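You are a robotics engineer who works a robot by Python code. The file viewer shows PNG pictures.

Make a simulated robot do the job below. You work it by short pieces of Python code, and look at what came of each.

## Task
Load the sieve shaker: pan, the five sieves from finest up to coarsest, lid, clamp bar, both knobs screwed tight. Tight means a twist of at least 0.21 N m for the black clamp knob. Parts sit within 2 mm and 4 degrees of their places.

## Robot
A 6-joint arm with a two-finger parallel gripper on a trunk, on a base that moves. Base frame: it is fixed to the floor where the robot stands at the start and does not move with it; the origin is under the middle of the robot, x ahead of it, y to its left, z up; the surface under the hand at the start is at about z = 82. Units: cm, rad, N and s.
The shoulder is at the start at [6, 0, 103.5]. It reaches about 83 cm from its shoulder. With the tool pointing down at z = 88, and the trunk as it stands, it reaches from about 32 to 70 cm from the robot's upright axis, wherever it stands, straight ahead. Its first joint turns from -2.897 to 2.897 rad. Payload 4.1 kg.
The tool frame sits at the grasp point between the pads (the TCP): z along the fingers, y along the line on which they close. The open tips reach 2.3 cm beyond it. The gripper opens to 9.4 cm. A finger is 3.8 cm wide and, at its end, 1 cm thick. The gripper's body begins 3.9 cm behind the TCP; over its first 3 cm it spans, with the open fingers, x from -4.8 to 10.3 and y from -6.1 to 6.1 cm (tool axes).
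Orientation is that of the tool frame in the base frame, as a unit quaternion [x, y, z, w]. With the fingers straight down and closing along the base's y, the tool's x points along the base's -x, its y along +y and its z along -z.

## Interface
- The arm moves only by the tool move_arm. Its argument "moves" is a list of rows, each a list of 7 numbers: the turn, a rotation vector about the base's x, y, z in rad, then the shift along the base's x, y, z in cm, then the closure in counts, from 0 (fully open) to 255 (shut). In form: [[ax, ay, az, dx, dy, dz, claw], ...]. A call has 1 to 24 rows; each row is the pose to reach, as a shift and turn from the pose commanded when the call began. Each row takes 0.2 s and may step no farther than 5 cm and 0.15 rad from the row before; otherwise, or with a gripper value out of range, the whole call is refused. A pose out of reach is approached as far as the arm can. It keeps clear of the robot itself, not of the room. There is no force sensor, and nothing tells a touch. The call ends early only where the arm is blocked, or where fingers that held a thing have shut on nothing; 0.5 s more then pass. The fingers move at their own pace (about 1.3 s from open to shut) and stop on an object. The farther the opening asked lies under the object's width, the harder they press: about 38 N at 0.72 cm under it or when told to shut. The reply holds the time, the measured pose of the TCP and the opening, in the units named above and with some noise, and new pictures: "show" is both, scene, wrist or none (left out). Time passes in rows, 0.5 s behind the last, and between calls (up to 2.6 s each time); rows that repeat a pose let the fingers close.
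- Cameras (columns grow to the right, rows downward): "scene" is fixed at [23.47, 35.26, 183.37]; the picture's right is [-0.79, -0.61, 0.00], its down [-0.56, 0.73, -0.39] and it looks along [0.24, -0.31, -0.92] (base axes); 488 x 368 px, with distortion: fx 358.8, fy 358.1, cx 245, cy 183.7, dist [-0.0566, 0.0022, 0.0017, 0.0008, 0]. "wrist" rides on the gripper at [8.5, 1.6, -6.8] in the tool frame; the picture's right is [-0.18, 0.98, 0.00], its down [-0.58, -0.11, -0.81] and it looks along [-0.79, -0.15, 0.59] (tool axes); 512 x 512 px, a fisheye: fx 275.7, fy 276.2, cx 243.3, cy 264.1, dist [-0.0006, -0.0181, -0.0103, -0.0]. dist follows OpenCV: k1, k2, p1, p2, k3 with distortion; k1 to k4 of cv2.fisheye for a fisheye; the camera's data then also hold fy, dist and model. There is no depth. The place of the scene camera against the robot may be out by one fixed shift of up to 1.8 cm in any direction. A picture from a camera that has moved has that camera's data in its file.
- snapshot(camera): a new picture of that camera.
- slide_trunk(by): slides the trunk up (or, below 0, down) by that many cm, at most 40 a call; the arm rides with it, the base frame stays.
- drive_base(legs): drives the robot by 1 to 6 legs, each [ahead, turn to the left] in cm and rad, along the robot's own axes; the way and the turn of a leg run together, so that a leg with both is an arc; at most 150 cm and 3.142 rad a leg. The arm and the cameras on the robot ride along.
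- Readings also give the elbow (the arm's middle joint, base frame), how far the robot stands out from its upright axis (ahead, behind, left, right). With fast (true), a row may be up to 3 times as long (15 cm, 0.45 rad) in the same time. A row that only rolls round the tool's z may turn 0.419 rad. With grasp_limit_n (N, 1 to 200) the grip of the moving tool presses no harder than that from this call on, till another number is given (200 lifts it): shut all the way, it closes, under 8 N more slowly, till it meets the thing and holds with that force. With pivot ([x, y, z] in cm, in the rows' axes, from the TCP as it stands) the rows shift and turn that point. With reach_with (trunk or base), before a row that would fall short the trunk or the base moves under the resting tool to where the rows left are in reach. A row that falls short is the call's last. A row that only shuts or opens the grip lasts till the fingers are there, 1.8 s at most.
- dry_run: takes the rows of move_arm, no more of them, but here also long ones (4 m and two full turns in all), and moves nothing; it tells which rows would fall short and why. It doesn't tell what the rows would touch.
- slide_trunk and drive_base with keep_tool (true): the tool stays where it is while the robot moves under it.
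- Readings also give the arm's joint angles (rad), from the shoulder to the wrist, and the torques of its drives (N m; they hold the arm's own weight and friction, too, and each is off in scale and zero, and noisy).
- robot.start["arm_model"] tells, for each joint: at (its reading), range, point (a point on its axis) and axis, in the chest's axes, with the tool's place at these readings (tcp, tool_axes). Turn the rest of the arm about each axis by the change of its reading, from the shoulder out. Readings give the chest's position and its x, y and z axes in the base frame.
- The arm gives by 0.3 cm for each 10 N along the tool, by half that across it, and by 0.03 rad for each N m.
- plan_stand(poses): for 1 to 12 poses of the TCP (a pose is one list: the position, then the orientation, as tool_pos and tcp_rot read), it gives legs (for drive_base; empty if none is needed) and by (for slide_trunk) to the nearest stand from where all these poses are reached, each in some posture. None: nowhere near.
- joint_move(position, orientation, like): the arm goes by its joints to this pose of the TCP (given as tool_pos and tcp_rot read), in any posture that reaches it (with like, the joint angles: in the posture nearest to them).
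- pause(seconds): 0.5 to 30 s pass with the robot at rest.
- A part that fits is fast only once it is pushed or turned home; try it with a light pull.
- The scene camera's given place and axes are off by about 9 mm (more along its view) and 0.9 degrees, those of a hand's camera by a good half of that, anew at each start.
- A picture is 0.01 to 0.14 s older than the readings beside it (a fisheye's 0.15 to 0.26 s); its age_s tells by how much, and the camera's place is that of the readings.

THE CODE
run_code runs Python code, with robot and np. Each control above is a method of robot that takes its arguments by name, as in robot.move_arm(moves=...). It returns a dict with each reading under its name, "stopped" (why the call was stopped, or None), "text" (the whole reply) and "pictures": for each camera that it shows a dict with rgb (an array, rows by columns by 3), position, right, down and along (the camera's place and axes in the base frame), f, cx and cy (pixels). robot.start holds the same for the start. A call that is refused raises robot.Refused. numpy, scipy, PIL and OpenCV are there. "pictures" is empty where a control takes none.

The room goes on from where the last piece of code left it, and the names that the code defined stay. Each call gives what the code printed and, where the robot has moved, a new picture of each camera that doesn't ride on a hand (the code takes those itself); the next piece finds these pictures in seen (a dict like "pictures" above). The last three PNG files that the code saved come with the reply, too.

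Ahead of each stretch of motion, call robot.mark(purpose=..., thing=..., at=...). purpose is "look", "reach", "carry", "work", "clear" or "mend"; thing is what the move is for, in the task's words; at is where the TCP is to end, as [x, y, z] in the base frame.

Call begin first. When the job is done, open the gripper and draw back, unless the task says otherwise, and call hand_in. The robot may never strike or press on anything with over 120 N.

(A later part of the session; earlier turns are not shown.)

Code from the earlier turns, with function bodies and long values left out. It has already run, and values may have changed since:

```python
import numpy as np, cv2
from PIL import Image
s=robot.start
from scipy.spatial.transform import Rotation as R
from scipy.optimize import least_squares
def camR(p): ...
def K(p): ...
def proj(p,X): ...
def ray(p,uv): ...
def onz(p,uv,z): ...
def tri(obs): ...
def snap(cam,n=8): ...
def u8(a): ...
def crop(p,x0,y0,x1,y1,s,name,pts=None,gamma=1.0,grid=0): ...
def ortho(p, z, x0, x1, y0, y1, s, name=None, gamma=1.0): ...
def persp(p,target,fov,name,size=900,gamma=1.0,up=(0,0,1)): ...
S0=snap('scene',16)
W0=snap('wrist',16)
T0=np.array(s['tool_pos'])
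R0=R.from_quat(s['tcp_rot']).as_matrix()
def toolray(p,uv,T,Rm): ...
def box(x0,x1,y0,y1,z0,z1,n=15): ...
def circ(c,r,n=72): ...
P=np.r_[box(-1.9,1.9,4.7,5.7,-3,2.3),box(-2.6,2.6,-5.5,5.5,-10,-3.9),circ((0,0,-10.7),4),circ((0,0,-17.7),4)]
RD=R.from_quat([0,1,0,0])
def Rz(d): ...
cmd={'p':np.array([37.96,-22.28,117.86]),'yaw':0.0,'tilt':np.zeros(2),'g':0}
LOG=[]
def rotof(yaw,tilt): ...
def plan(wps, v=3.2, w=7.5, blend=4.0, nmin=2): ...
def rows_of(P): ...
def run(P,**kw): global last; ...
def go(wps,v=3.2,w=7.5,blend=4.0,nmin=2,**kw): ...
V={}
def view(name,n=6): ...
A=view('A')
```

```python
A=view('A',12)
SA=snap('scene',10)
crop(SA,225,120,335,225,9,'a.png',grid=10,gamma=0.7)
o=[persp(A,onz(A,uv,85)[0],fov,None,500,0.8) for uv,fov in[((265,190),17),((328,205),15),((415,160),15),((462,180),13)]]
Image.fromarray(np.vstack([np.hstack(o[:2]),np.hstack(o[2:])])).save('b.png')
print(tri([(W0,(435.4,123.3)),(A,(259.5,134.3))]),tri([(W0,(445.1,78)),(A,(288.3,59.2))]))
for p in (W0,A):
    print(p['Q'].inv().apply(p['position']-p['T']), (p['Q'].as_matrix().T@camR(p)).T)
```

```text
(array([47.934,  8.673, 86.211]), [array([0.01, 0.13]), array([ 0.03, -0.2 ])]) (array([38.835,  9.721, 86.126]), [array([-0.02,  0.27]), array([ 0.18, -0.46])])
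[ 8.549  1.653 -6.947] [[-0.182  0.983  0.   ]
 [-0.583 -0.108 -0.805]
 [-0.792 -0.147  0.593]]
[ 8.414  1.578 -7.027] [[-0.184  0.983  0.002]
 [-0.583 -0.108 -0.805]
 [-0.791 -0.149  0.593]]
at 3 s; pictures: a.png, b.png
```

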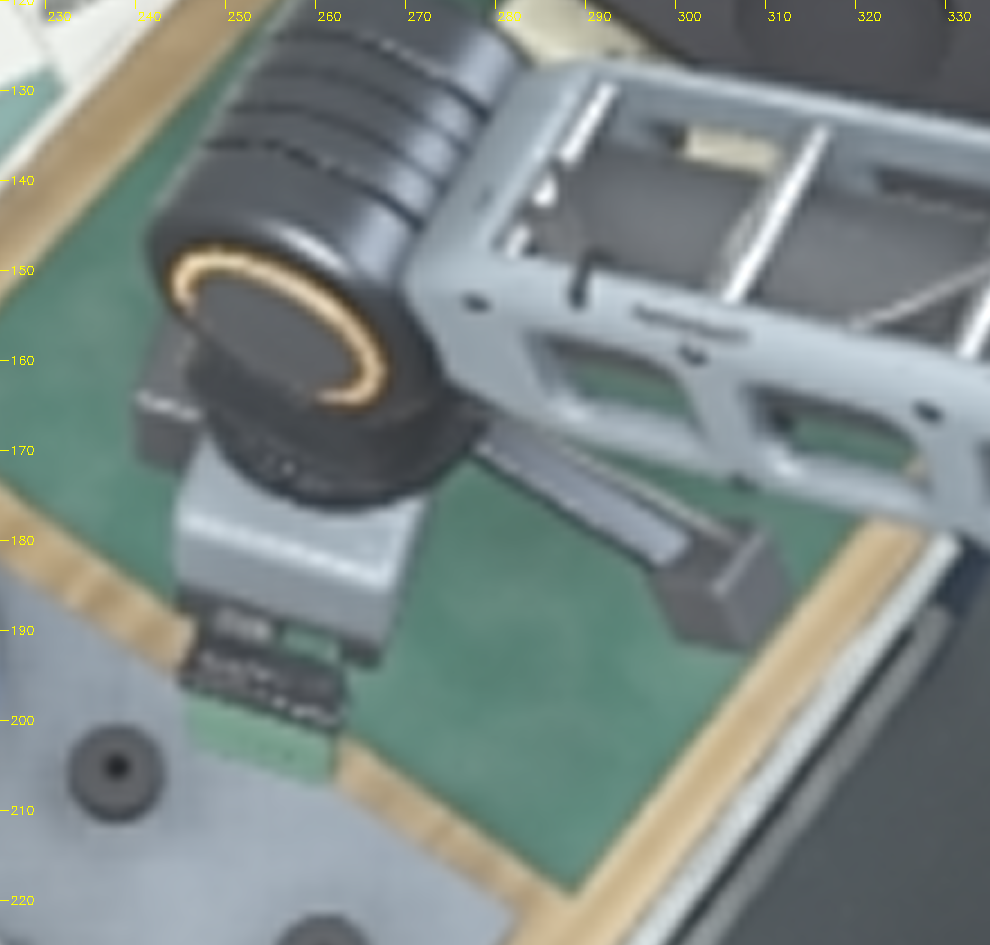

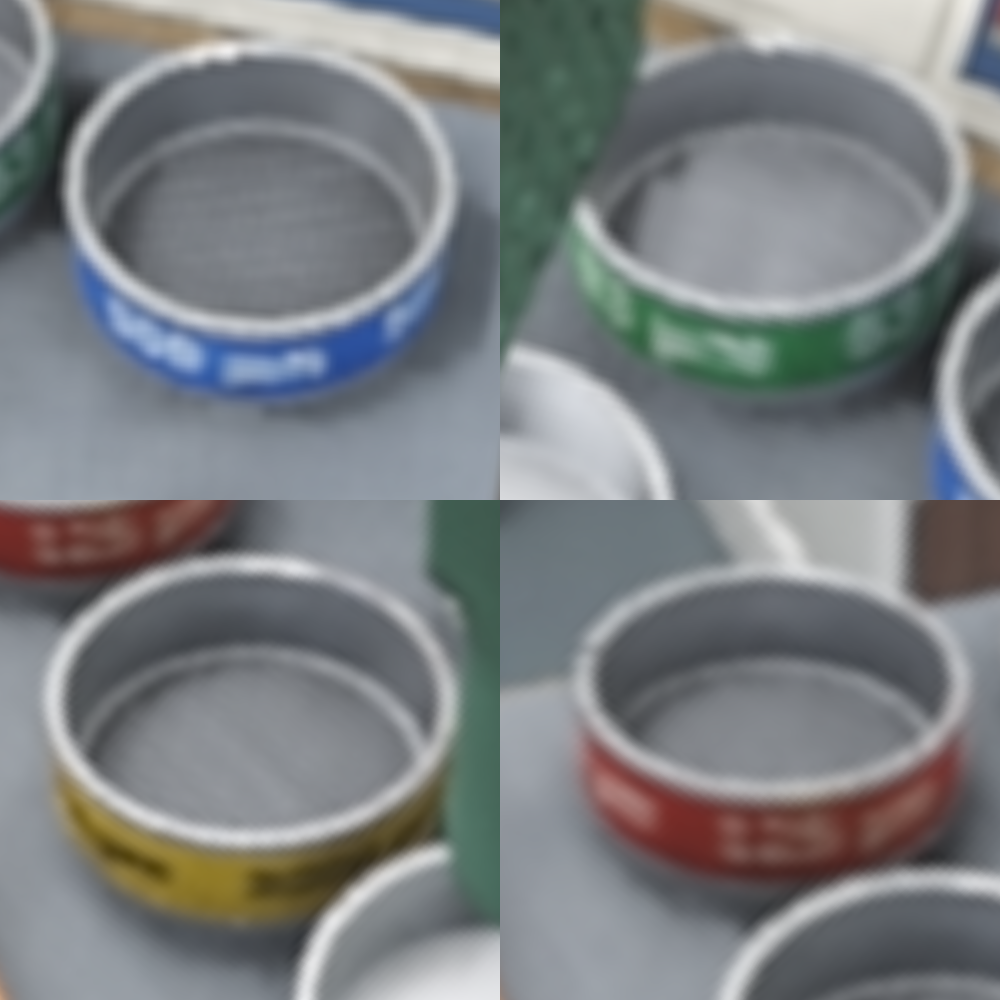

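```python
for p in (W0,A):
    Qc=rotof(p['cmd']['yaw'],p['cmd']['tilt'])*RD
    print(Qc.inv().apply(p['position']-p['cmd']['p']), (Qc.as_matrix().T@camR(p)).T.ravel())
print(tri([(W0,(481.5,129.5)),(A,(357.5,152))]))
X=tri([(W0,(481.5,129.5)),(A,(357.5,152))])[0]
robot.mark(purpose='reach',thing='pan',at=[float(X[0]),float(X[1]),87])
go([[X[0],X[1],95,45]])
B=view('B',10)
crop(B,0,0,512,512,2.2,'a.png',grid=20)
p=B;Qc=rotof(p['cmd']['yaw'],p['cmd']['tilt'])*RD
print(Qc.inv().apply(p['position']-p['cmd']['p']), (Qc.as_matrix().T@camR(p)).T.ravel())
```

```text
[ 8.57  1.67 -6.93] [-0.184  0.983 -0.    -0.581 -0.109 -0.807 -0.793 -0.148  0.591]
[ 8.439  1.667 -6.84 ] [-0.186  0.983 -0.    -0.581 -0.11  -0.806 -0.792 -0.149  0.591]
(array([46.82 , 19.636, 87.701]), [array([-0.02, -0.27]), array([-0.1 ,  0.44])])
t 4.9 rows 8 cmd [46.82  19.636 95.   ] 45.0 err [-0.13  -0.106  0.03 ] [-0.15   0.062  0.178] open 9.41 stopped None
  q [-0.449, 0.429, 0.0, 1.796, -0.003, 0.918, -0.337] tau [-0.82, -13.61, 0.2, -7.15, 0.07, -0.09, -0.09] chest [0.03, 0.06, 103.48]
[ 8.588  1.636 -6.87 ] [-0.182  0.983  0.003 -0.584 -0.106 -0.805 -0.791 -0.148  0.593]
at 5 s; pictures: scene, a.png
```

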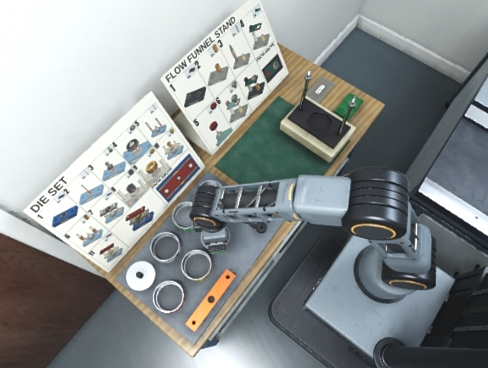

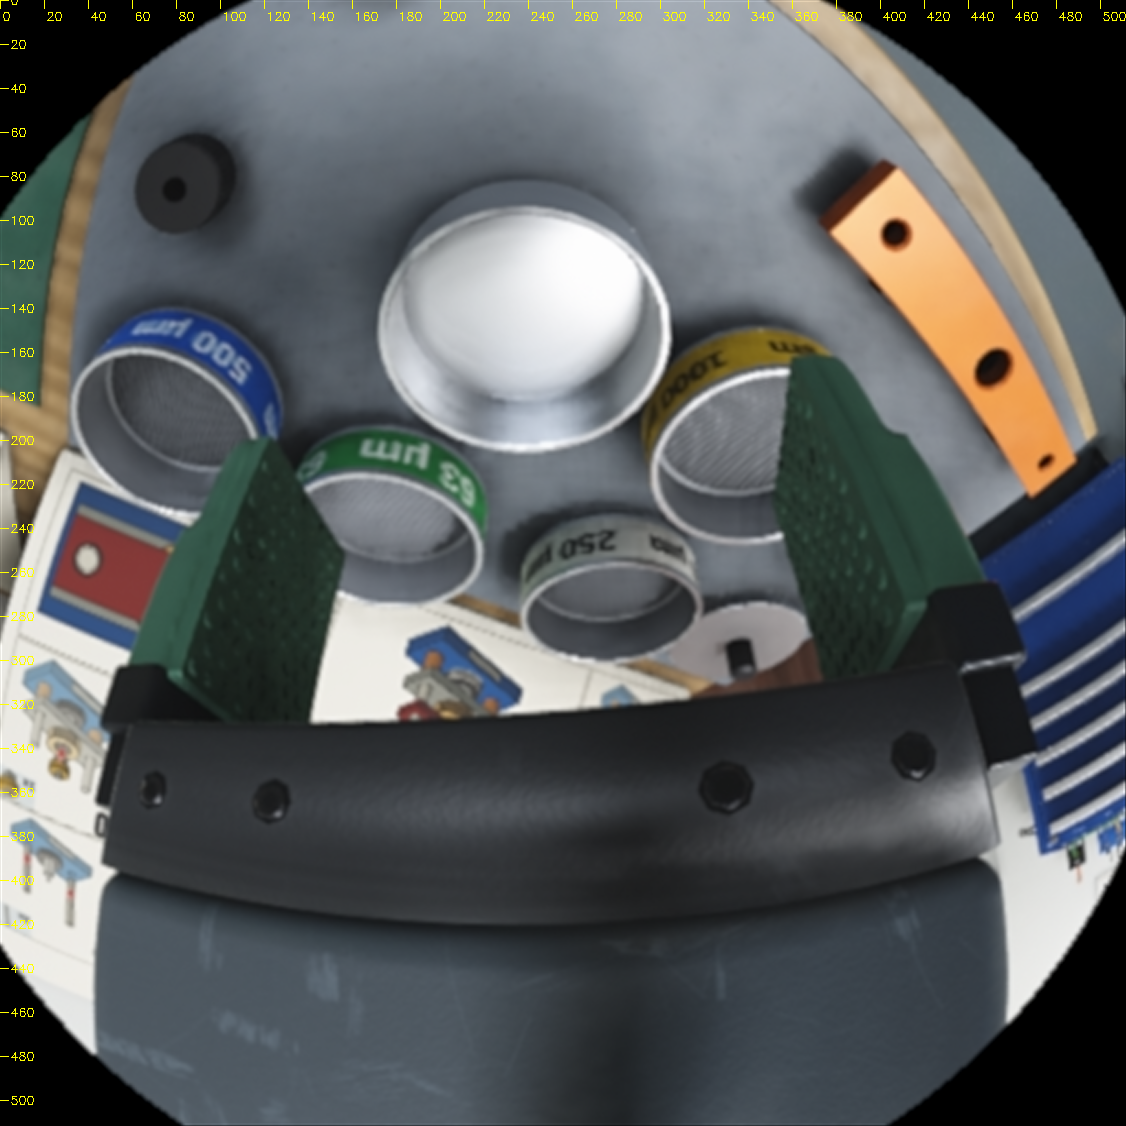

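```python
from scipy.ndimage import map_coordinates, gaussian_filter, gaussian_filter1d
am=s['arm_model']
def fk(q,chest=(0.05,0.06,103.48)):
    p=np.array(am['tcp']);Rm=np.array(am['tool_axes']).T
    for i in range(6,-1,-1):
        a=np.array(am['axis'][i])
        if not a.any(): continue
        r=R.from_rotvec(a/np.linalg.norm(a)*(q[i]-am['at'][i]));o=np.array(am['point'][i])
        p=o+r.apply(p-o);Rm=r.as_matrix()@Rm
    return p+chest,R.from_matrix(Rm)
for k,p in V.items():
    f,Q=fk(p['q']);Qc=rotof(p['cmd']['yaw'],p['cmd']['tilt'])*RD
    print(k,f-p['cmd']['p'],np.degrees((Q*Qc.inv()).as_rotvec()))
# mask of the open gripper
GM=np.zeros((512,512),np.uint8)
cv2.fillPoly(GM,[np.array([(112,197),(125,195),(160,250),(144,325),(370,306),(349,228),(356,159),(380,158),(404,190),(416,197),(444,260),(457,262),(476,345),(462,400),(462,511),(38,511),(40,330),(50,298),(80,238)])],1)
yy,xx=np.mgrid[:512,:512];OUT=np.hypot(xx-243.3,yy-264.1)>286;GM[OUT]=1
def gray(p): return p['rgb'].astype(np.float32).mean(2)
def edgepts(p,P,mode='ridge',wd=3.0,mask=None,img=None,thr=6,closed=True):
    uv=proj(p,P);t=(np.roll(uv,-1,0)-np.roll(uv,1,0)) if closed else np.gradient(uv,axis=0)
    n=np.c_[t[:,1],-t[:,0]];n/=np.linalg.norm(n,axis=1)[:,None]
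    if np.mean(np.sum(n*(uv-uv.mean(0)),1))<0 and closed:n=-n
    g=gray(p) if img is None else img;ds=np.arange(-wd-3,wd+3.01,0.1);out=[]
    for a,b in zip(uv,n):
        if not(3<a[0]<g.shape[1]-4 and 3<a[1]<g.shape[0]-4):continue
        if mask is not None and mask[int(round(a[1])),int(round(a[0]))]:continue
        q=a+ds[:,None]*b
        v=cv2.remap(g,q[None,:,0].astype(np.float32),q[None,:,1].astype(np.float32),cv2.INTER_CUBIC)[0].astype(float)
        if mode=='ridge': vs=gaussian_filter1d(v,5);r=np.minimum(vs-np.roll(vs,22),vs-np.roll(vs,-22));r2=2*vs-np.roll(vs,15)-np.roll(vs,-15)
        else:
            r=gaussian_filter1d(v,6,order=1)*10
            r={'up':r,'down':-r,'abs':abs(r)}[mode];r2=r
        i=30+np.argmax(r2[30:-30])
        if r[i]>thr and 30<i<len(ds)-31: out.append(q[i])
    return np.array(out).reshape(-1,2)
init={'pan':(46.82,19.64),'blue':onz(A,(264.5,200),87.7)[0,:2],'green':onz(A,(327,215),87.7)[0,:2],'yellow':onz(A,(419,166),87.7)[0,:2],'red':onz(A,(465,188),87.7)[0,:2],'grey':onz(B,(278,279),87.7)[0,:2]}
print(init)
for k in 'AB':
    crop(V[k],20,60,500,320,2.6,k+'.png',pts=np.vstack([proj(V[k],circ((*c,87.7),3.85,40)) for c in init.values()]))
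```

```text
0 [ 0.044  0.049 -0.01 ] [-0.017 -0.028 -0.001]
A [-0.002  0.056 -0.104] [ 0.006 -0.032 -0.063]
B [-0.037 -0.002  0.049] [-0.158  0.015  0.136]
{'pan': (46.82, 19.64), 'blue': array([56.042, 10.875]), 'green': array([56.944, 19.695]), 'yellow': array([45.867, 28.659]), 'red': array([46.054, 39.238]), 'grey': array([55.528, 29.598])}
at 5 s; pictures: A.png, B.png
```

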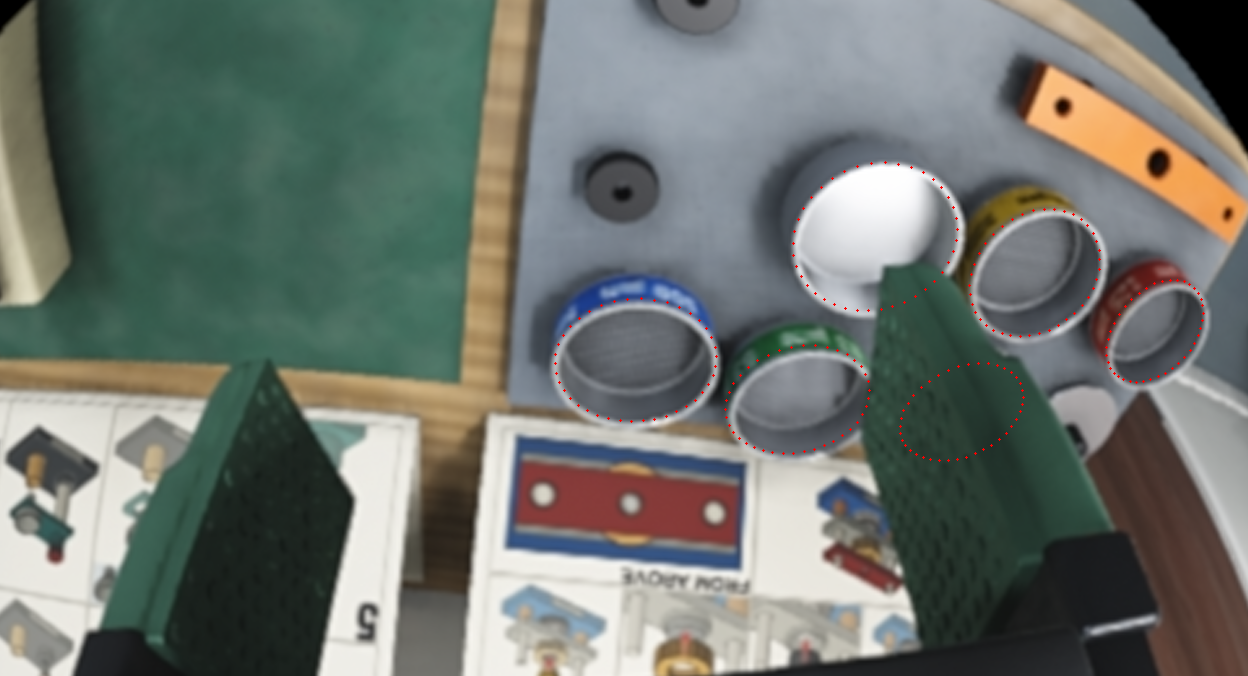

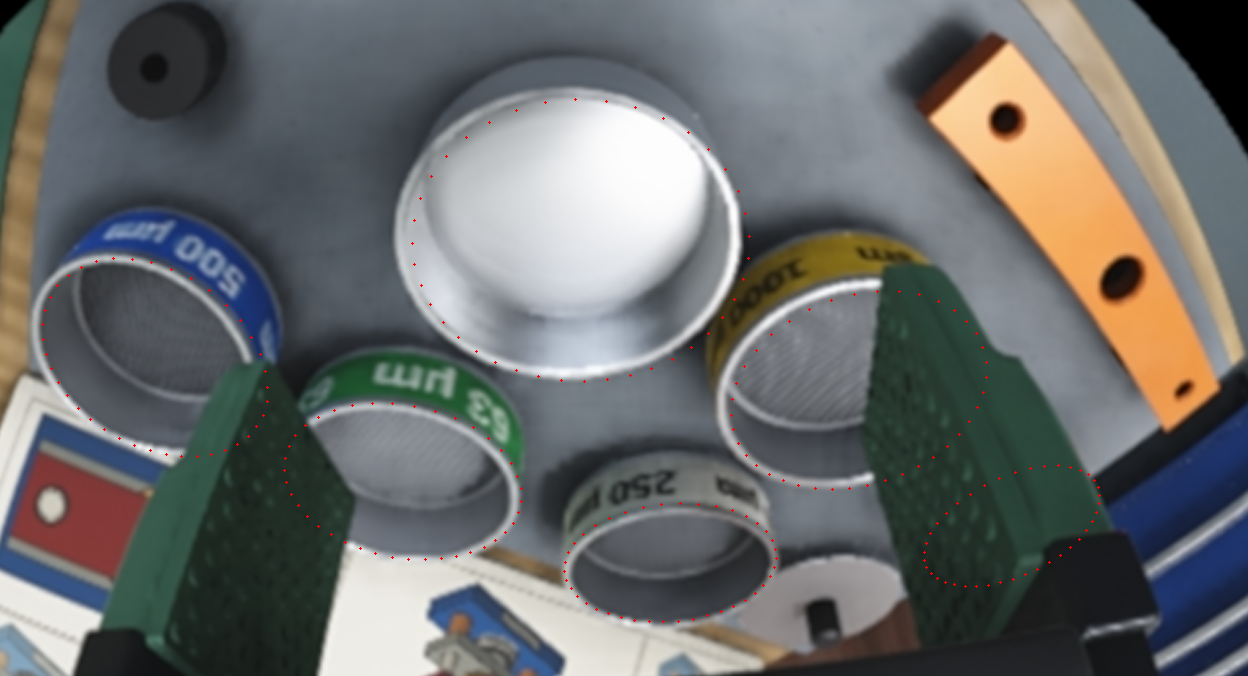

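```python
def fitc(p,uv,z,c0,r0,fixr=False):
    X=onz(p,uv,z)[:,:2]
    f=lambda a:np.linalg.norm(X-a[:2],axis=1)-(r0 if fixr else a[2])
    o=least_squares(f,[c0[0],c0[1],r0],loss='soft_l1',f_scale=0.03);return o.x,o.fun
def findc(p,c,z,r,mode='ridge',mask=None,wds=(4,2.5,1.5),n=90,sel=None,img=None,thr=6,fixr=False):
    for wd in wds:
        P=circ((c[0],c[1],z),r,n)
        uv=edgepts(p,P,mode,wd,mask,img,thr)
        if sel is not None: uv=uv[sel(uv)]
        x,e=fitc(p,uv,z,c,r,fixr);c=x[:2];r=x[2]
    k=abs(e)<max(0.04,2.5*1.48*np.median(abs(e)))
    return uv[k],x,np.std(e[k])
cen={'0':{'pan':(481.5,129.5),'blue':(439.5,167),'green':(471,172),'grey':(500,170)},
     'A':{'pan':(357.5,152),'blue':(264.5,201),'green':(327,216),'yellow':(419,166),'red':(465,188)},
     'B':{'pan':(238,154),'blue':(76,199),'green':(175,248),'yellow':(346,211),'grey':(278,280)},
     'S':{'pan':(215,236),'blue':(209.7,192.7),'green':(186,214.7),'yellow':(196,264.7),'grey':(164.7,246.5),'red':(168,296.3)}}
V['S']=S0
OBS={}
for k in cen:
    for n,uv in cen[k].items():
        e,x,sd=findc(V[k],onz(V[k],uv,87.7)[0],87.7,3.87,mask=GM if k!='S' else None,wds=(4,2.5,1.5) if k in'B' else (2,1.5,1.2))
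        OBS[k,n]=e;print(k,n,len(e),x,round(sd,3))
for k in 'AB0':
    crop(V[k],20 if k!='0' else 400,60,512,320,2.6 if k!='0' else 4,k+'.png',pts=np.vstack([e for (a,b),e in OBS.items() if a==k]))
```

```text
0 pan 43 [46.906 19.944  3.885] 0.021
0 blue 85 [56.449 11.006  3.883] 0.016
0 green 47 [57.429 20.375  3.883] 0.035
0 grey 45 [56.103 30.83   3.919] 0.054
A pan 37 [46.95  19.885  3.885] 0.01
A blue 79 [56.403 10.956  3.851] 0.022
A green 53 [57.371 20.235  3.869] 0.019
A yellow 80 [45.977 29.043  3.876] 0.017
A red 83 [46.31  39.899  3.901] 0.018
B pan 52 [46.826 19.267  3.832] 0.015
B blue 56 [56.107 10.495  3.763] 0.014
B green 44 [57.117 19.593  3.814] 0.009
B yellow 49 [45.887 28.239  3.807] 0.009
B grey 49 [55.823 29.847  3.817] 0.018
S pan 25 [45.828 20.187  3.603] 0.027
S blue 84 [54.948 11.071  3.861] 0.042
S green 85 [55.934 20.313  3.827] 0.04
S yellow 79 [44.692 29.183  3.835] 0.034
S grey 88 [54.645 30.631  3.853] 0.035
S red 74 [45.096 39.836  3.837] 0.035
at 5 s; pictures: A.png, B.png, 0.png
```

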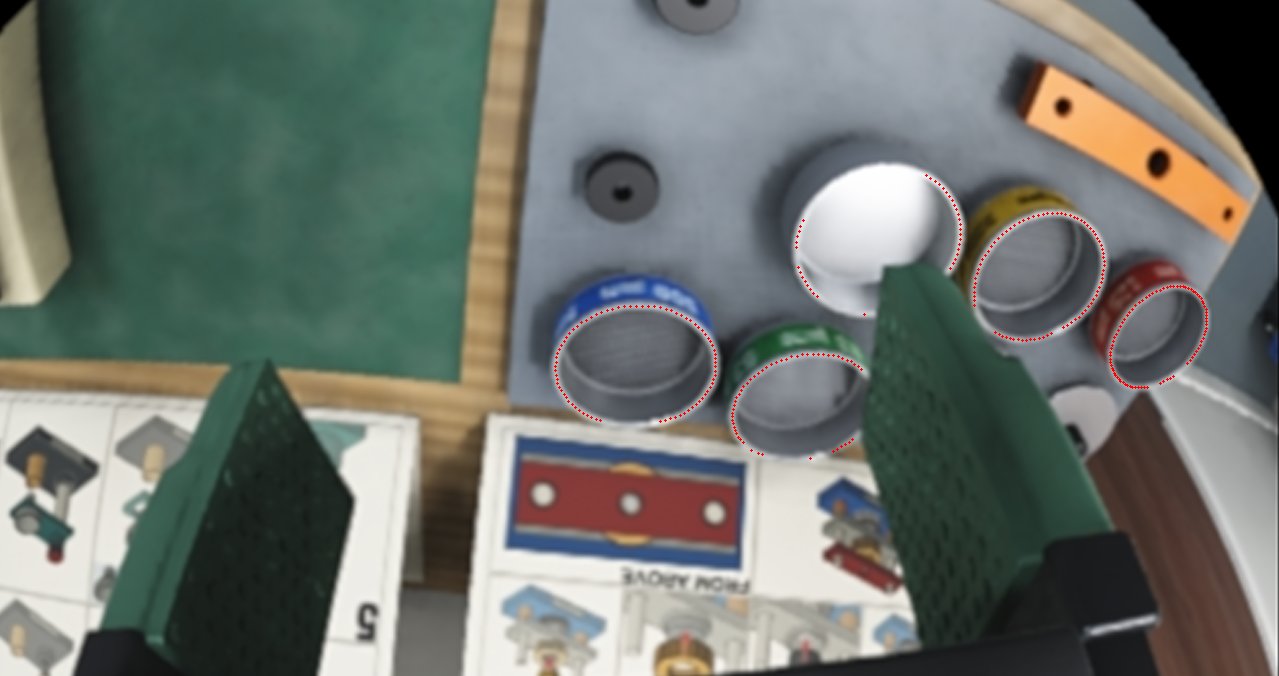

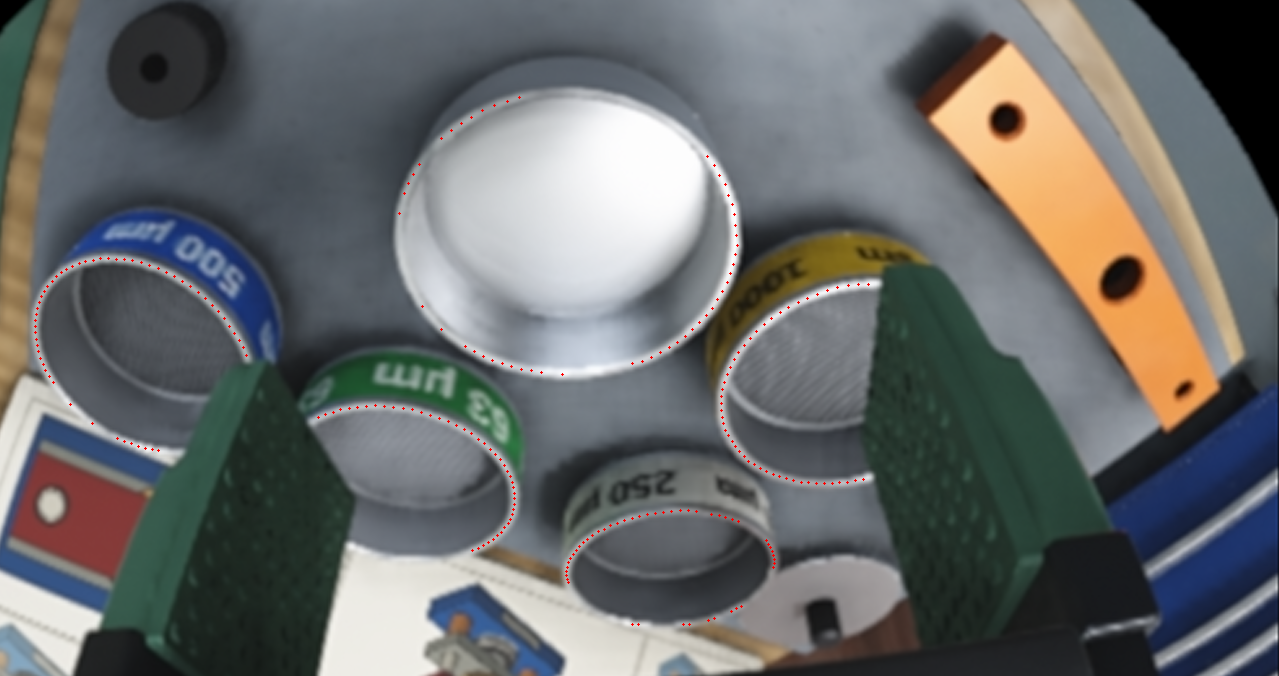

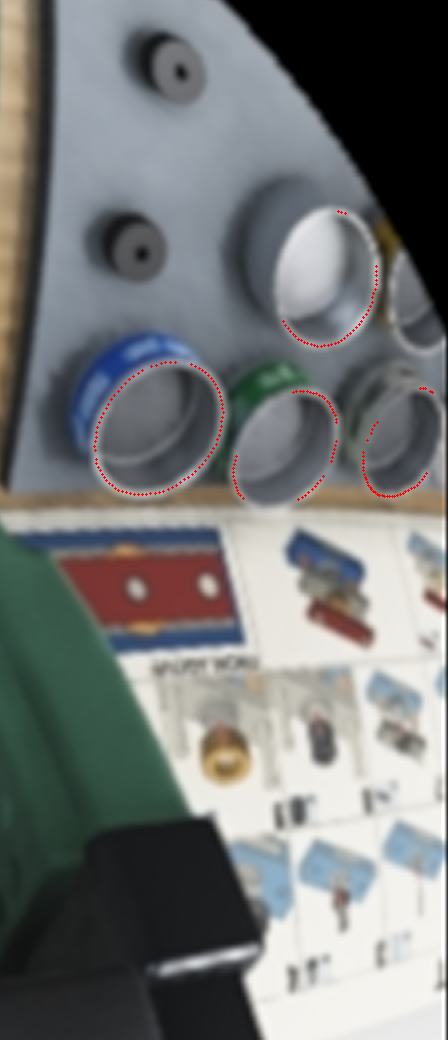

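```python
B2=snap('wrist',10)
print(np.abs(B2['rgb']-B['rgb']).mean(),np.abs(B2['rgb']-B['rgb']).max(),B2['position']-B['position'],B2['age_s'],B['age_s'])
print(cv2.phaseCorrelate(gray(B)[80:210,160:320].astype(float),gray(B2)[80:210,160:320].astype(float)))
M=dict(B);M['rgb']=(W0['rgb']+A['rgb']+B['rgb'])/3
crop(A,35,185,175,400,5,'a.png',grid=10,gamma=0.6)
crop(A,310,150,480,400,4.5,'b.png',grid=10,gamma=0.6)
```

```text
1.4264809 4.699997 [0. 0. 0.] 0.196 0.196
((-0.01121499386051994, 0.505163269361276), 1.001799641621471)
at 5 s; pictures: a.png, b.png
```

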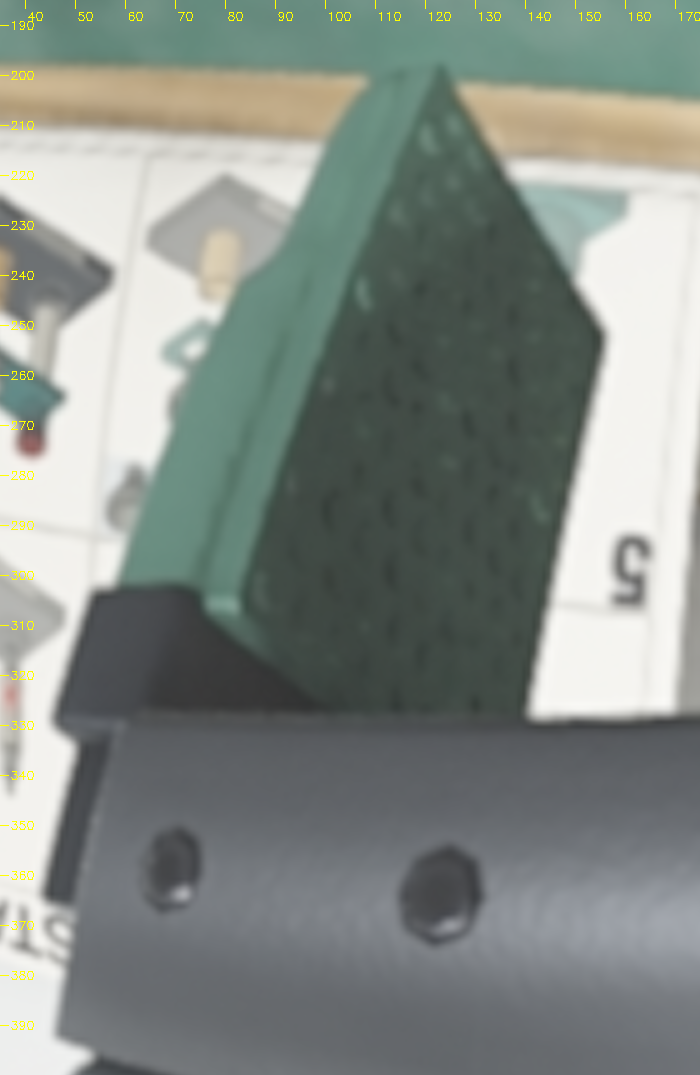

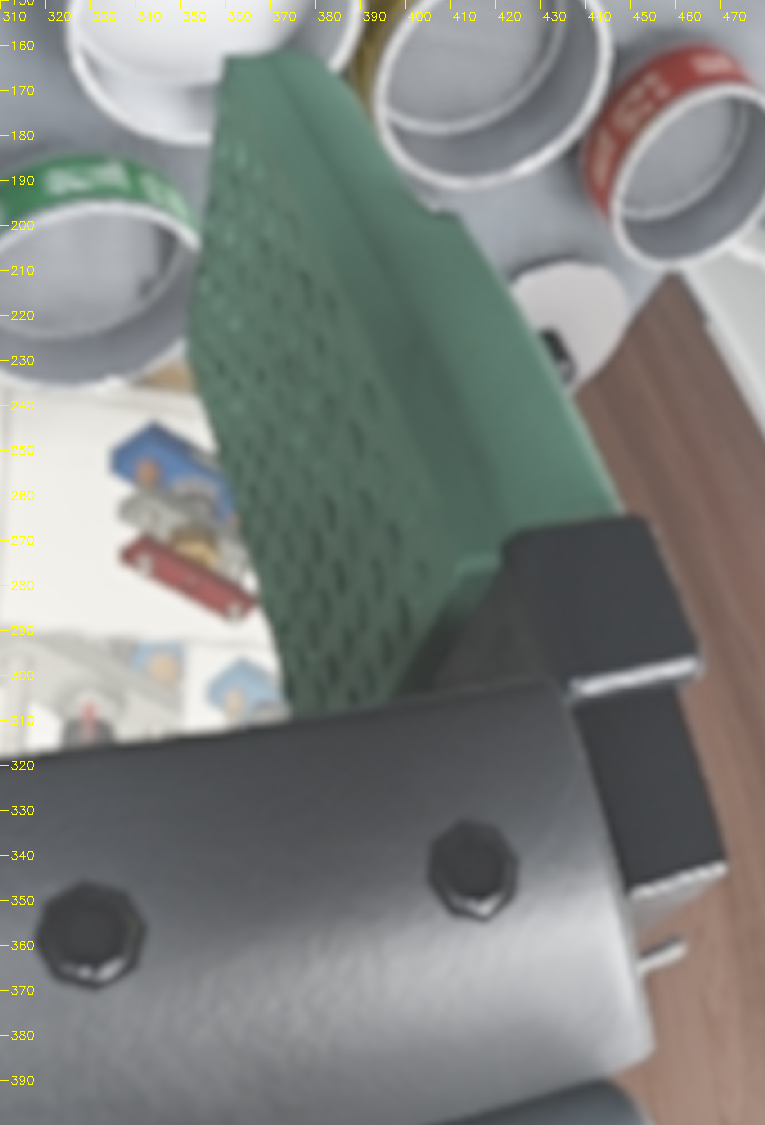

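```python
HE0p=np.array([8.52,1.64,-6.86]);_M=np.array([[-0.184,0.983,0.0],[-0.582,-0.108,-0.806],[-0.792,-0.148,0.592]]).T
_U,_S,_Vt=np.linalg.svd(_M);HE0R=R.from_matrix(_U@_Vt)
def toolpose(p):
    f,Qf=fk(p['q']);Qc=R.from_matrix(camR(p))*HE0R.inv()
    Q=R.concatenate([Qf,Qc,p['Q']]).mean([1,1,0.7])
    Tc=p['position']-Q.apply(HE0p)
    return (f+Tc+p['T'])/3,Q
def mkcam(p,T,Q,he):
    c=dict(p);M=(Q*R.from_rotvec(he[3:])*HE0R).as_matrix()
    c['position']=T+Q.apply(HE0p+he[:3]);c['right'],c['down'],c['along']=M.T;c['TT']=T;c['QQ']=Q;return c
def mkscene(p,x):
    c=dict(p);M=R.from_rotvec(x[3:]).as_matrix()@camR(S0)
    c['position']=S0['position']+x[:3];c['right'],c['down'],c['along']=M.T;return c
def blob(p,uv,r,dark=True):
    g=gray(p);uv=np.array(uv,float)
    for i in range(4):
        y,x=np.mgrid[:g.shape[0],:g.shape[1]];m=np.hypot(x-uv[0],y-uv[1])<r;v=g[m]*(1 if dark else -1)
        lo,hi=v.min(),np.percentile(v,75);w=np.clip((hi-v)/(hi-lo)-0.25,0,0.5)
        uv=np.array([x[m]@w,y[m]@w])/w.sum()
    return uv
PTS={'k1':{'0':blob(W0,(435.4,123.3),3.5),'A':blob(A,(259.5,134.3),6),'B':blob(B,(79,86),9),'S':blob(S0,(238,205.2),2.8)},
     'k2':{'0':blob(W0,(445.1,78),3.5),'A':blob(A,(288.3,59.2),7),'S':blob(S0,(261,226.7),2.8)},
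     'b1':{'A':blob(A,(429,101),6),'B':blob(B,(407.5,106.5),10),'S':blob(S0,(227.3,276.6),3.5)},
     'b2':{'A':blob(A,(465.5,123),8),'B':blob(B,(451.5,167),12),'S':blob(S0,(210.8,299),4.8)},
     'b3':{'A':blob(A,(492.3,142.3),4.5),'B':blob(B,(475.3,209.7),6),'S':blob(S0,(193.4,322.2),3.5)}}
print(PTS)
del OBS['S','pan']
FING=[((123.3,197.5),(359.7,162.3)),((156,251.5),(351.3,225.5)),((83,306.5),(411.5,275.5))]
SYM=[((69,359),(415,343.2)),((123,364),(330,357.7)),((46,392),(455,383.5)),((53.5,303),(453.5,264.3)),((45.5,329.5),(465.5,298)),((43.5,364.5),(471,343))]
class Pm:
    def __init__(s):s.i={};s.x=[]
    def add(s,n,v):
        v=np.atleast_1d(v).astype(float);s.i[n]=slice(len(s.x),len(s.x)+len(v));s.x+=list(v)
    def d(s,x):return {n:x[i] for n,i in s.i.items()}
CIR={n:dict(c=n,z='zs',r='rs') for n in init};CIR['pan']['z']='zp'
SOL={**{n:np.array(c) for n,c in init.items()},'zs':87.7,'zp':87.7,'rs':3.87,'he':np.zeros(6),'sc':np.zeros(6),'fg':np.array([1.9,2.3,-2.5])}
def cams(d,keys):
    C={}
    for k in keys:
        if k[0]=='S':C[k]=mkscene(V[k],d['sc'])
        else:
            T,Q=V[k]['tp'];e=d.get('v'+k,np.zeros(6));C[k]=mkcam(V[k],T+e[:3],R.from_rotvec(e[3:])*Q,d['he'])
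    return C
def ba(wf=1.0,show=True):
    global SOL,C,COV
    keys=sorted({k for k,n in OBS}|{k for o in PTS.values() for k in o});P=Pm()
    for k in keys:
        if k[0]!='S':V[k]['tp']=toolpose(V[k]);P.add('v'+k,SOL.get('v'+k,np.zeros(6)))
    for n in ['he','sc','fg']+sorted({v for k,n in OBS for v in CIR[n].values()}):P.add(n,SOL[n])
    names=list(PTS);idx={k:np.array([i for i,n in enumerate(names) if k in PTS[n]],int) for k in keys}
    UV={k:np.array([PTS[names[i]][k] for i in idx[k]]).reshape(-1,2) for k in keys}
    I=dict(right=(1,0,0),down=(0,1,0),along=(0,0,1))
    RC={k:ray({**V[k],**I},UV[k]) if len(UV[k]) else np.zeros((0,3)) for k in keys};RO={kn:ray({**V[kn[0]],**I},e) for kn,e in OBS.items()}
    def f(x,ret=False):
        d=P.d(x);C=cams(d,keys);r=[];M={k:camR(C[k]) for k in keys}
        for (k,n),e in RO.items():
            c=CIR[n];o=C[k]['position'];ry=e@M[k].T;t=(d[c['z']][0]-o[2])/ry[:,2];X=o[:2]+ry[:,:2]*t[:,None]-d[c['c']]
            rr=np.linalg.norm(X,axis=1);tg=np.c_[-X[:,1],X[:,0],0*rr]/rr[:,None];nn=np.cross(tg,ry);nn/=np.linalg.norm(nn,axis=1)[:,None]
            r.append((rr-d[c['r']][0])*abs(np.sum(nn[:,:2]*X,1)/rr)/t*C[k]['f']/0.3*min(1,np.sqrt(15/len(e))))
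        W={k:RC[k]@M[k].T for k in keys};X=None
        for it in range(2):
            Am=np.zeros((len(names),3,3));b=np.zeros((len(names),3))
            for k in keys:
                m=np.eye(3)-W[k][:,:,None]*W[k][:,None,:]
                if X is not None:m=m*((C[k]['f']/np.linalg.norm(X[idx[k]]-C[k]['position'],axis=1))**2)[:,None,None]
                Am[idx[k]]+=m;b[idx[k]]+=m@C[k]['position']
            X=np.linalg.solve(Am,b[:,:,None])[:,:,0]
        pe={}
        for k in keys:
            v=X[idx[k]]-C[k]['position'];e=np.cross(v/np.linalg.norm(v,axis=1)[:,None],W[k])*C[k]['f'];pe[k]=np.linalg.norm(e,axis=1);r.append(e.ravel()/0.35)
        ct=mkcam(W0,np.zeros(3),R.identity(),d['he']);a,zt,zb=d['fg'];fe=[]
        for (l,rt),(x_,z_) in zip(FING,[(a,zt),(-a,zt),(a,zb)]):
            fe.append((proj(ct,[(x_,-4.7,z_),(x_,4.7,z_)])-[l,rt]).ravel())
        for l,rt in SYM:
            q=ray(ct,[l,rt]);an=np.arctan2(q[:,2],-q[:,0]);fe.append([(an[0]-an[1])*220])
        fe=np.concatenate(fe);r.append(fe*wf/0.8);r.append((d['fg']-[1.9,2.3,-2.5])/[0.05,0.05,2])
        r.append(d['he']/[.5,.5,.5,.01,.01,.01]);r.append(d['sc']/[1.5,1.5,1.5,.02,.02,.02])
        for k in keys:
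            if k[0]!='S':r.append(d['v'+k]/[.04,.04,.04,.0012,.0012,.0012])
        if ret:return C,dict(zip(names,X)),pe,fe
        return np.concatenate(r)
    o=least_squares(f,np.array(P.x),loss='soft_l1',f_scale=2,x_scale='jac');d=P.d(o.x);SOL.update(d)
    C,X,pe,fe=f(o.x,True);SOL['X']=X;sd=P.d(np.sqrt(np.diag(np.linalg.inv(o.jac.T@o.jac))));SOL['pe']={k:dict(zip([names[i] for i in idx[k]],pe[k])) for k in keys}
    if show:
        print('cost',o.cost,len(o.fun))
        for n in d:print(n,d[n]*([1,1,1,57.3,57.3,57.3] if len(d[n])==6 else 1),'+-',sd[n]*([1,1,1,57.3,57.3,57.3] if len(d[n])==6 else 1))
        print({n:x for n,x in X.items() if not n.startswith('_')});print({k:(len(e),round(float(np.sqrt(np.mean(e**2))),2)) for k,e in pe.items() if len(e)});print('fing',fe)
ba(0.001);ba(1)
```

```text
{'k1': {'0': array([435.37 , 123.448]), 'A': array([259.27 , 134.494]), 'B': array([79.125, 86.043]), 'S': array([237.963, 205.154])}, 'k2': {'0': array([445.185,  78.115]), 'A': array([288.065,  59.105]), 'S': array([260.962, 226.617])}, 'b1': {'A': array([428.707, 100.981]), 'B': array([406.955, 106.135]), 'S': array([227.333, 276.645])}, 'b2': {'A': array([465.486, 122.735]), 'B': array([451.255, 167.075]), 'S': array([210.699, 298.955])}, 'b3': {'A': array([492.108, 142.143]), 'B': array([475.13 , 209.621]), 'S': array([193.339, 322.304])}}
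cost 43.586177184737664 1311
v0 [0.002 0.033 0.022 0.096 0.039 0.016] +- [0.039 0.044 0.04  0.07  0.067 0.06 ]
vA [ 0.001 -0.103 -0.001 -0.095 -0.054 -0.062] +- [0.037 0.054 0.034 0.068 0.066 0.058]
vB [-0.003  0.037 -0.021  0.018 -0.004  0.037] +- [0.039 0.045 0.038 0.061 0.061 0.056]
he [-0.521 -0.53   0.04   0.265  0.074  0.452] +- [0.207 0.231 0.477 0.077 0.105 0.29 ]
sc [ 0.658 -1.838  0.33   0.647 -0.771  0.264] +- [0.774 0.709 0.656 0.387 0.463 0.314]
fg [ 1.9    2.3   -2.508] +- [0.05 0.05 1.99]
blue [57.275 10.259] +- [0.271 0.309]
green [58.284 19.568] +- [0.285 0.311]
grey [57.    30.005] +- [0.3  0.31]
pan [47.737 19.257] +- [0.245 0.262]
red [47.252 39.249] +- [0.288 0.282]
rs [3.887] +- [0.017]
yellow [46.856 28.443] +- [0.257 0.264]
zp [87.447] +- [0.491]
zs [87.363] +- [0.491]
{'k1': array([48.737,  8.002, 85.86 ]), 'k2': array([39.57 ,  9.094, 85.891]), 'b1': array([38.348, 25.704, 86.127]), 'b2': array([38.157, 32.873, 86.097]), 'b3': array([37.95 , 40.071, 86.118])}
{'0': (2, 0.12), 'A': (5, 0.16), 'B': (4, 0.1), 'S': (5, 0.15)}
fing [ 16.85   -6.189   3.016  -4.001  15.718  -5.502   3.469  -1.808  23.279 -20.737  -1.909 -22.554  -0.357   0.001  -0.082   0.906   1.957   1.27 ]
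cost 56.881027471922444 1311
v0 [0.003 0.043 0.022 0.091 0.036 0.026] +- [0.038 0.046 0.04  0.06  0.063 0.057]
vA [-0.056 -0.099  0.006 -0.113 -0.024 -0.036] +- [0.038 0.043 0.033 0.066 0.059 0.055]
vB [ 0.049  0.026 -0.028  0.016 -0.031  0.037] +- [0.043 0.04  0.036 0.058 0.06  0.055]
he [-0.992 -0.193  0.758  0.198  0.126 -0.068] +- [0.035 0.022 0.061 0.048 0.093 0.103]
sc [ 0.761 -1.406 -0.152  0.671 -0.66   0.773] +- [0.757 0.684 0.412 0.382 0.46  0.152]
fg [ 1.78   2.294 -2.732] +- [0.029 0.05  0.062]
blue [57.479 10.966] +- [0.075 0.053]
green [58.406 20.304] +- [0.079 0.063]
grey [57.028 30.754] +- [0.084 0.083]
pan [47.84  19.895] +- [0.063 0.055]
red [47.178 39.94 ] +- [0.082 0.103]
rs [3.895] +- [0.011]
yellow [46.88  29.101] +- [0.066 0.072]
zp [86.679] +- [0.088]
zs [86.585] +- [0.087]
{'k1': array([48.944,  8.626, 85.084]), 'k2': array([39.758,  9.638, 85.114]), 'b1': array([38.373, 26.27 , 85.369]), 'b2': array([38.115, 33.459, 85.334]), 'b3': array([37.841, 40.676, 85.354])}
{'0': (2, 0.15), 'A': (5, 0.18), 'B': (4, 0.1), 'S': (5, 0.15)}
fing [ 0.23  -0.093 -0.142 -0.053  0.732 -1.058 -0.044  2.063 -0.293 -0.785  0.071  0.533 -0.795 -0.241  0.11  -0.626  0.845  0.899]
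at 5 s; pictures: none, as the robot has not moved
```

```python
def T3(**o): return tri([(C[k[1:]],v) for k,v in o.items()])
a=T3(v0=(433.7,207),vA=(229,250),vS=(190,165.2));b=T3(v0=(452,206.5),vA=(262.3,253.8),vS=(178.3,177.6));c=T3(vA=(295,257),vS=(166.3,190.5));d_=T3(v0=(456.5,249),vA=(283,314),vS=(151,166.5))
print(a,b,c,d_)
e=T3(v0=(174,216.5),vS=(288,72.5));print(e)
f_=T3(vA=(181,221),vS=(211.5,155));print(f_)
g_=T3(v0=(305,305),vS=(219.5,68.5));print(g_)
def plane(a,b,c):
    u=(b-a)/np.linalg.norm(b-a);v=c-a-u*((c-a)@u);return a,u,v/np.linalg.norm(v)
PL={'p1':(*plane(a[0],c[0],d_[0]),(-6,38,-5,26)),'p2':(*plane(e[0],f_[0],g_[0]),(0,42,0,28)),'t':(np.array([0,0,82.]),np.array([0,1.,0]),np.array([1.,0,0]),(-55,48,30,65))}
def warp(k,pl,s=12,mask=None):
    o,u,v,(u0,u1,v0,v1)=pl;U,Vv=np.meshgrid(np.arange(u0,u1,1/s),np.arange(v0,v1,1/s));X=o+U.ravel()[:,None]*u+Vv.ravel()[:,None]*v
    uv=proj(C[k],X).astype(np.float32).reshape(*U.shape,2);g=cv2.remap(gray(V[k]),uv[...,0],uv[...,1],cv2.INTER_CUBIC)
    m=V[k].get('mask',GM) if k[0]!='S' else np.zeros((368,488),np.uint8)
    m=cv2.remap(m,uv[...,0],uv[...,1],cv2.INTER_NEAREST,borderValue=1)==0
    return g,m,uv
Image.fromarray(u8(np.vstack([np.hstack([(lambda w:w[0]*w[1])(warp(k,PL[p],8))[:224,:336] for k in '0ABS']) for p in('p1','p2')]))).save('a.png')
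Image.fromarray(u8(np.vstack([(lambda w:w[0]*w[1])(warp(k,PL['t'],8)) for k in '0ABS']))).save('b.png')
print(T3(v0=(399,41),vA=(219,9),vS=(288.7,219.5)),T3(vA=(197,207),vS=(214,166)),T3(v0=(410.5,48.5),vA=(236.5,15.5),vS=(282.5,221.8)))
```

```text
(array([65.175,  8.686, 89.663]), [array([-5.46,  2.08]), array([8.07, 6.73]), array([3.59, 2.41])]) (array([65.36 , 13.586, 89.508]), [array([-5.67,  1.76]), array([8.87, 6.49]), array([3.58, 2.02])]) (array([68.01 , 18.343, 86.289]), [array([-0.22,  0.16]), array([0.01, 0.15])]) (array([72.705, 17.071, 94.296]), [array([-0.27, -0.44]), array([-0.31,  1.05]), array([-0.02,  0.38])])
(array([ 67.569, -43.027,  81.161]), [array([ 0.42, -0.55]), array([ 0.07, -0.43])])
(array([66.861, -0.172, 82.324]), [array([ 0.24, -0.1 ]), array([ 0.04, -0.12])])
(array([ 76.302, -17.597, 100.361]), [array([ 0.69, -0.95]), array([ 0.07, -0.76])])
(array([35.256,  2.115, 81.908]), [array([-0.01,  0.57]), array([-0.28, -1.71]), array([-0.44, -0.02])]) (array([63.83 ,  2.223, 81.998]), [array([ 0.14, -0.07]), array([ 0.02, -0.07])]) (array([36.079,  3.973, 82.526]), [array([0.16, 0.08]), array([-0.76, -0.01]), array([-0.06,  0.18])])
at 5 s; pictures: a.png, b.png
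```

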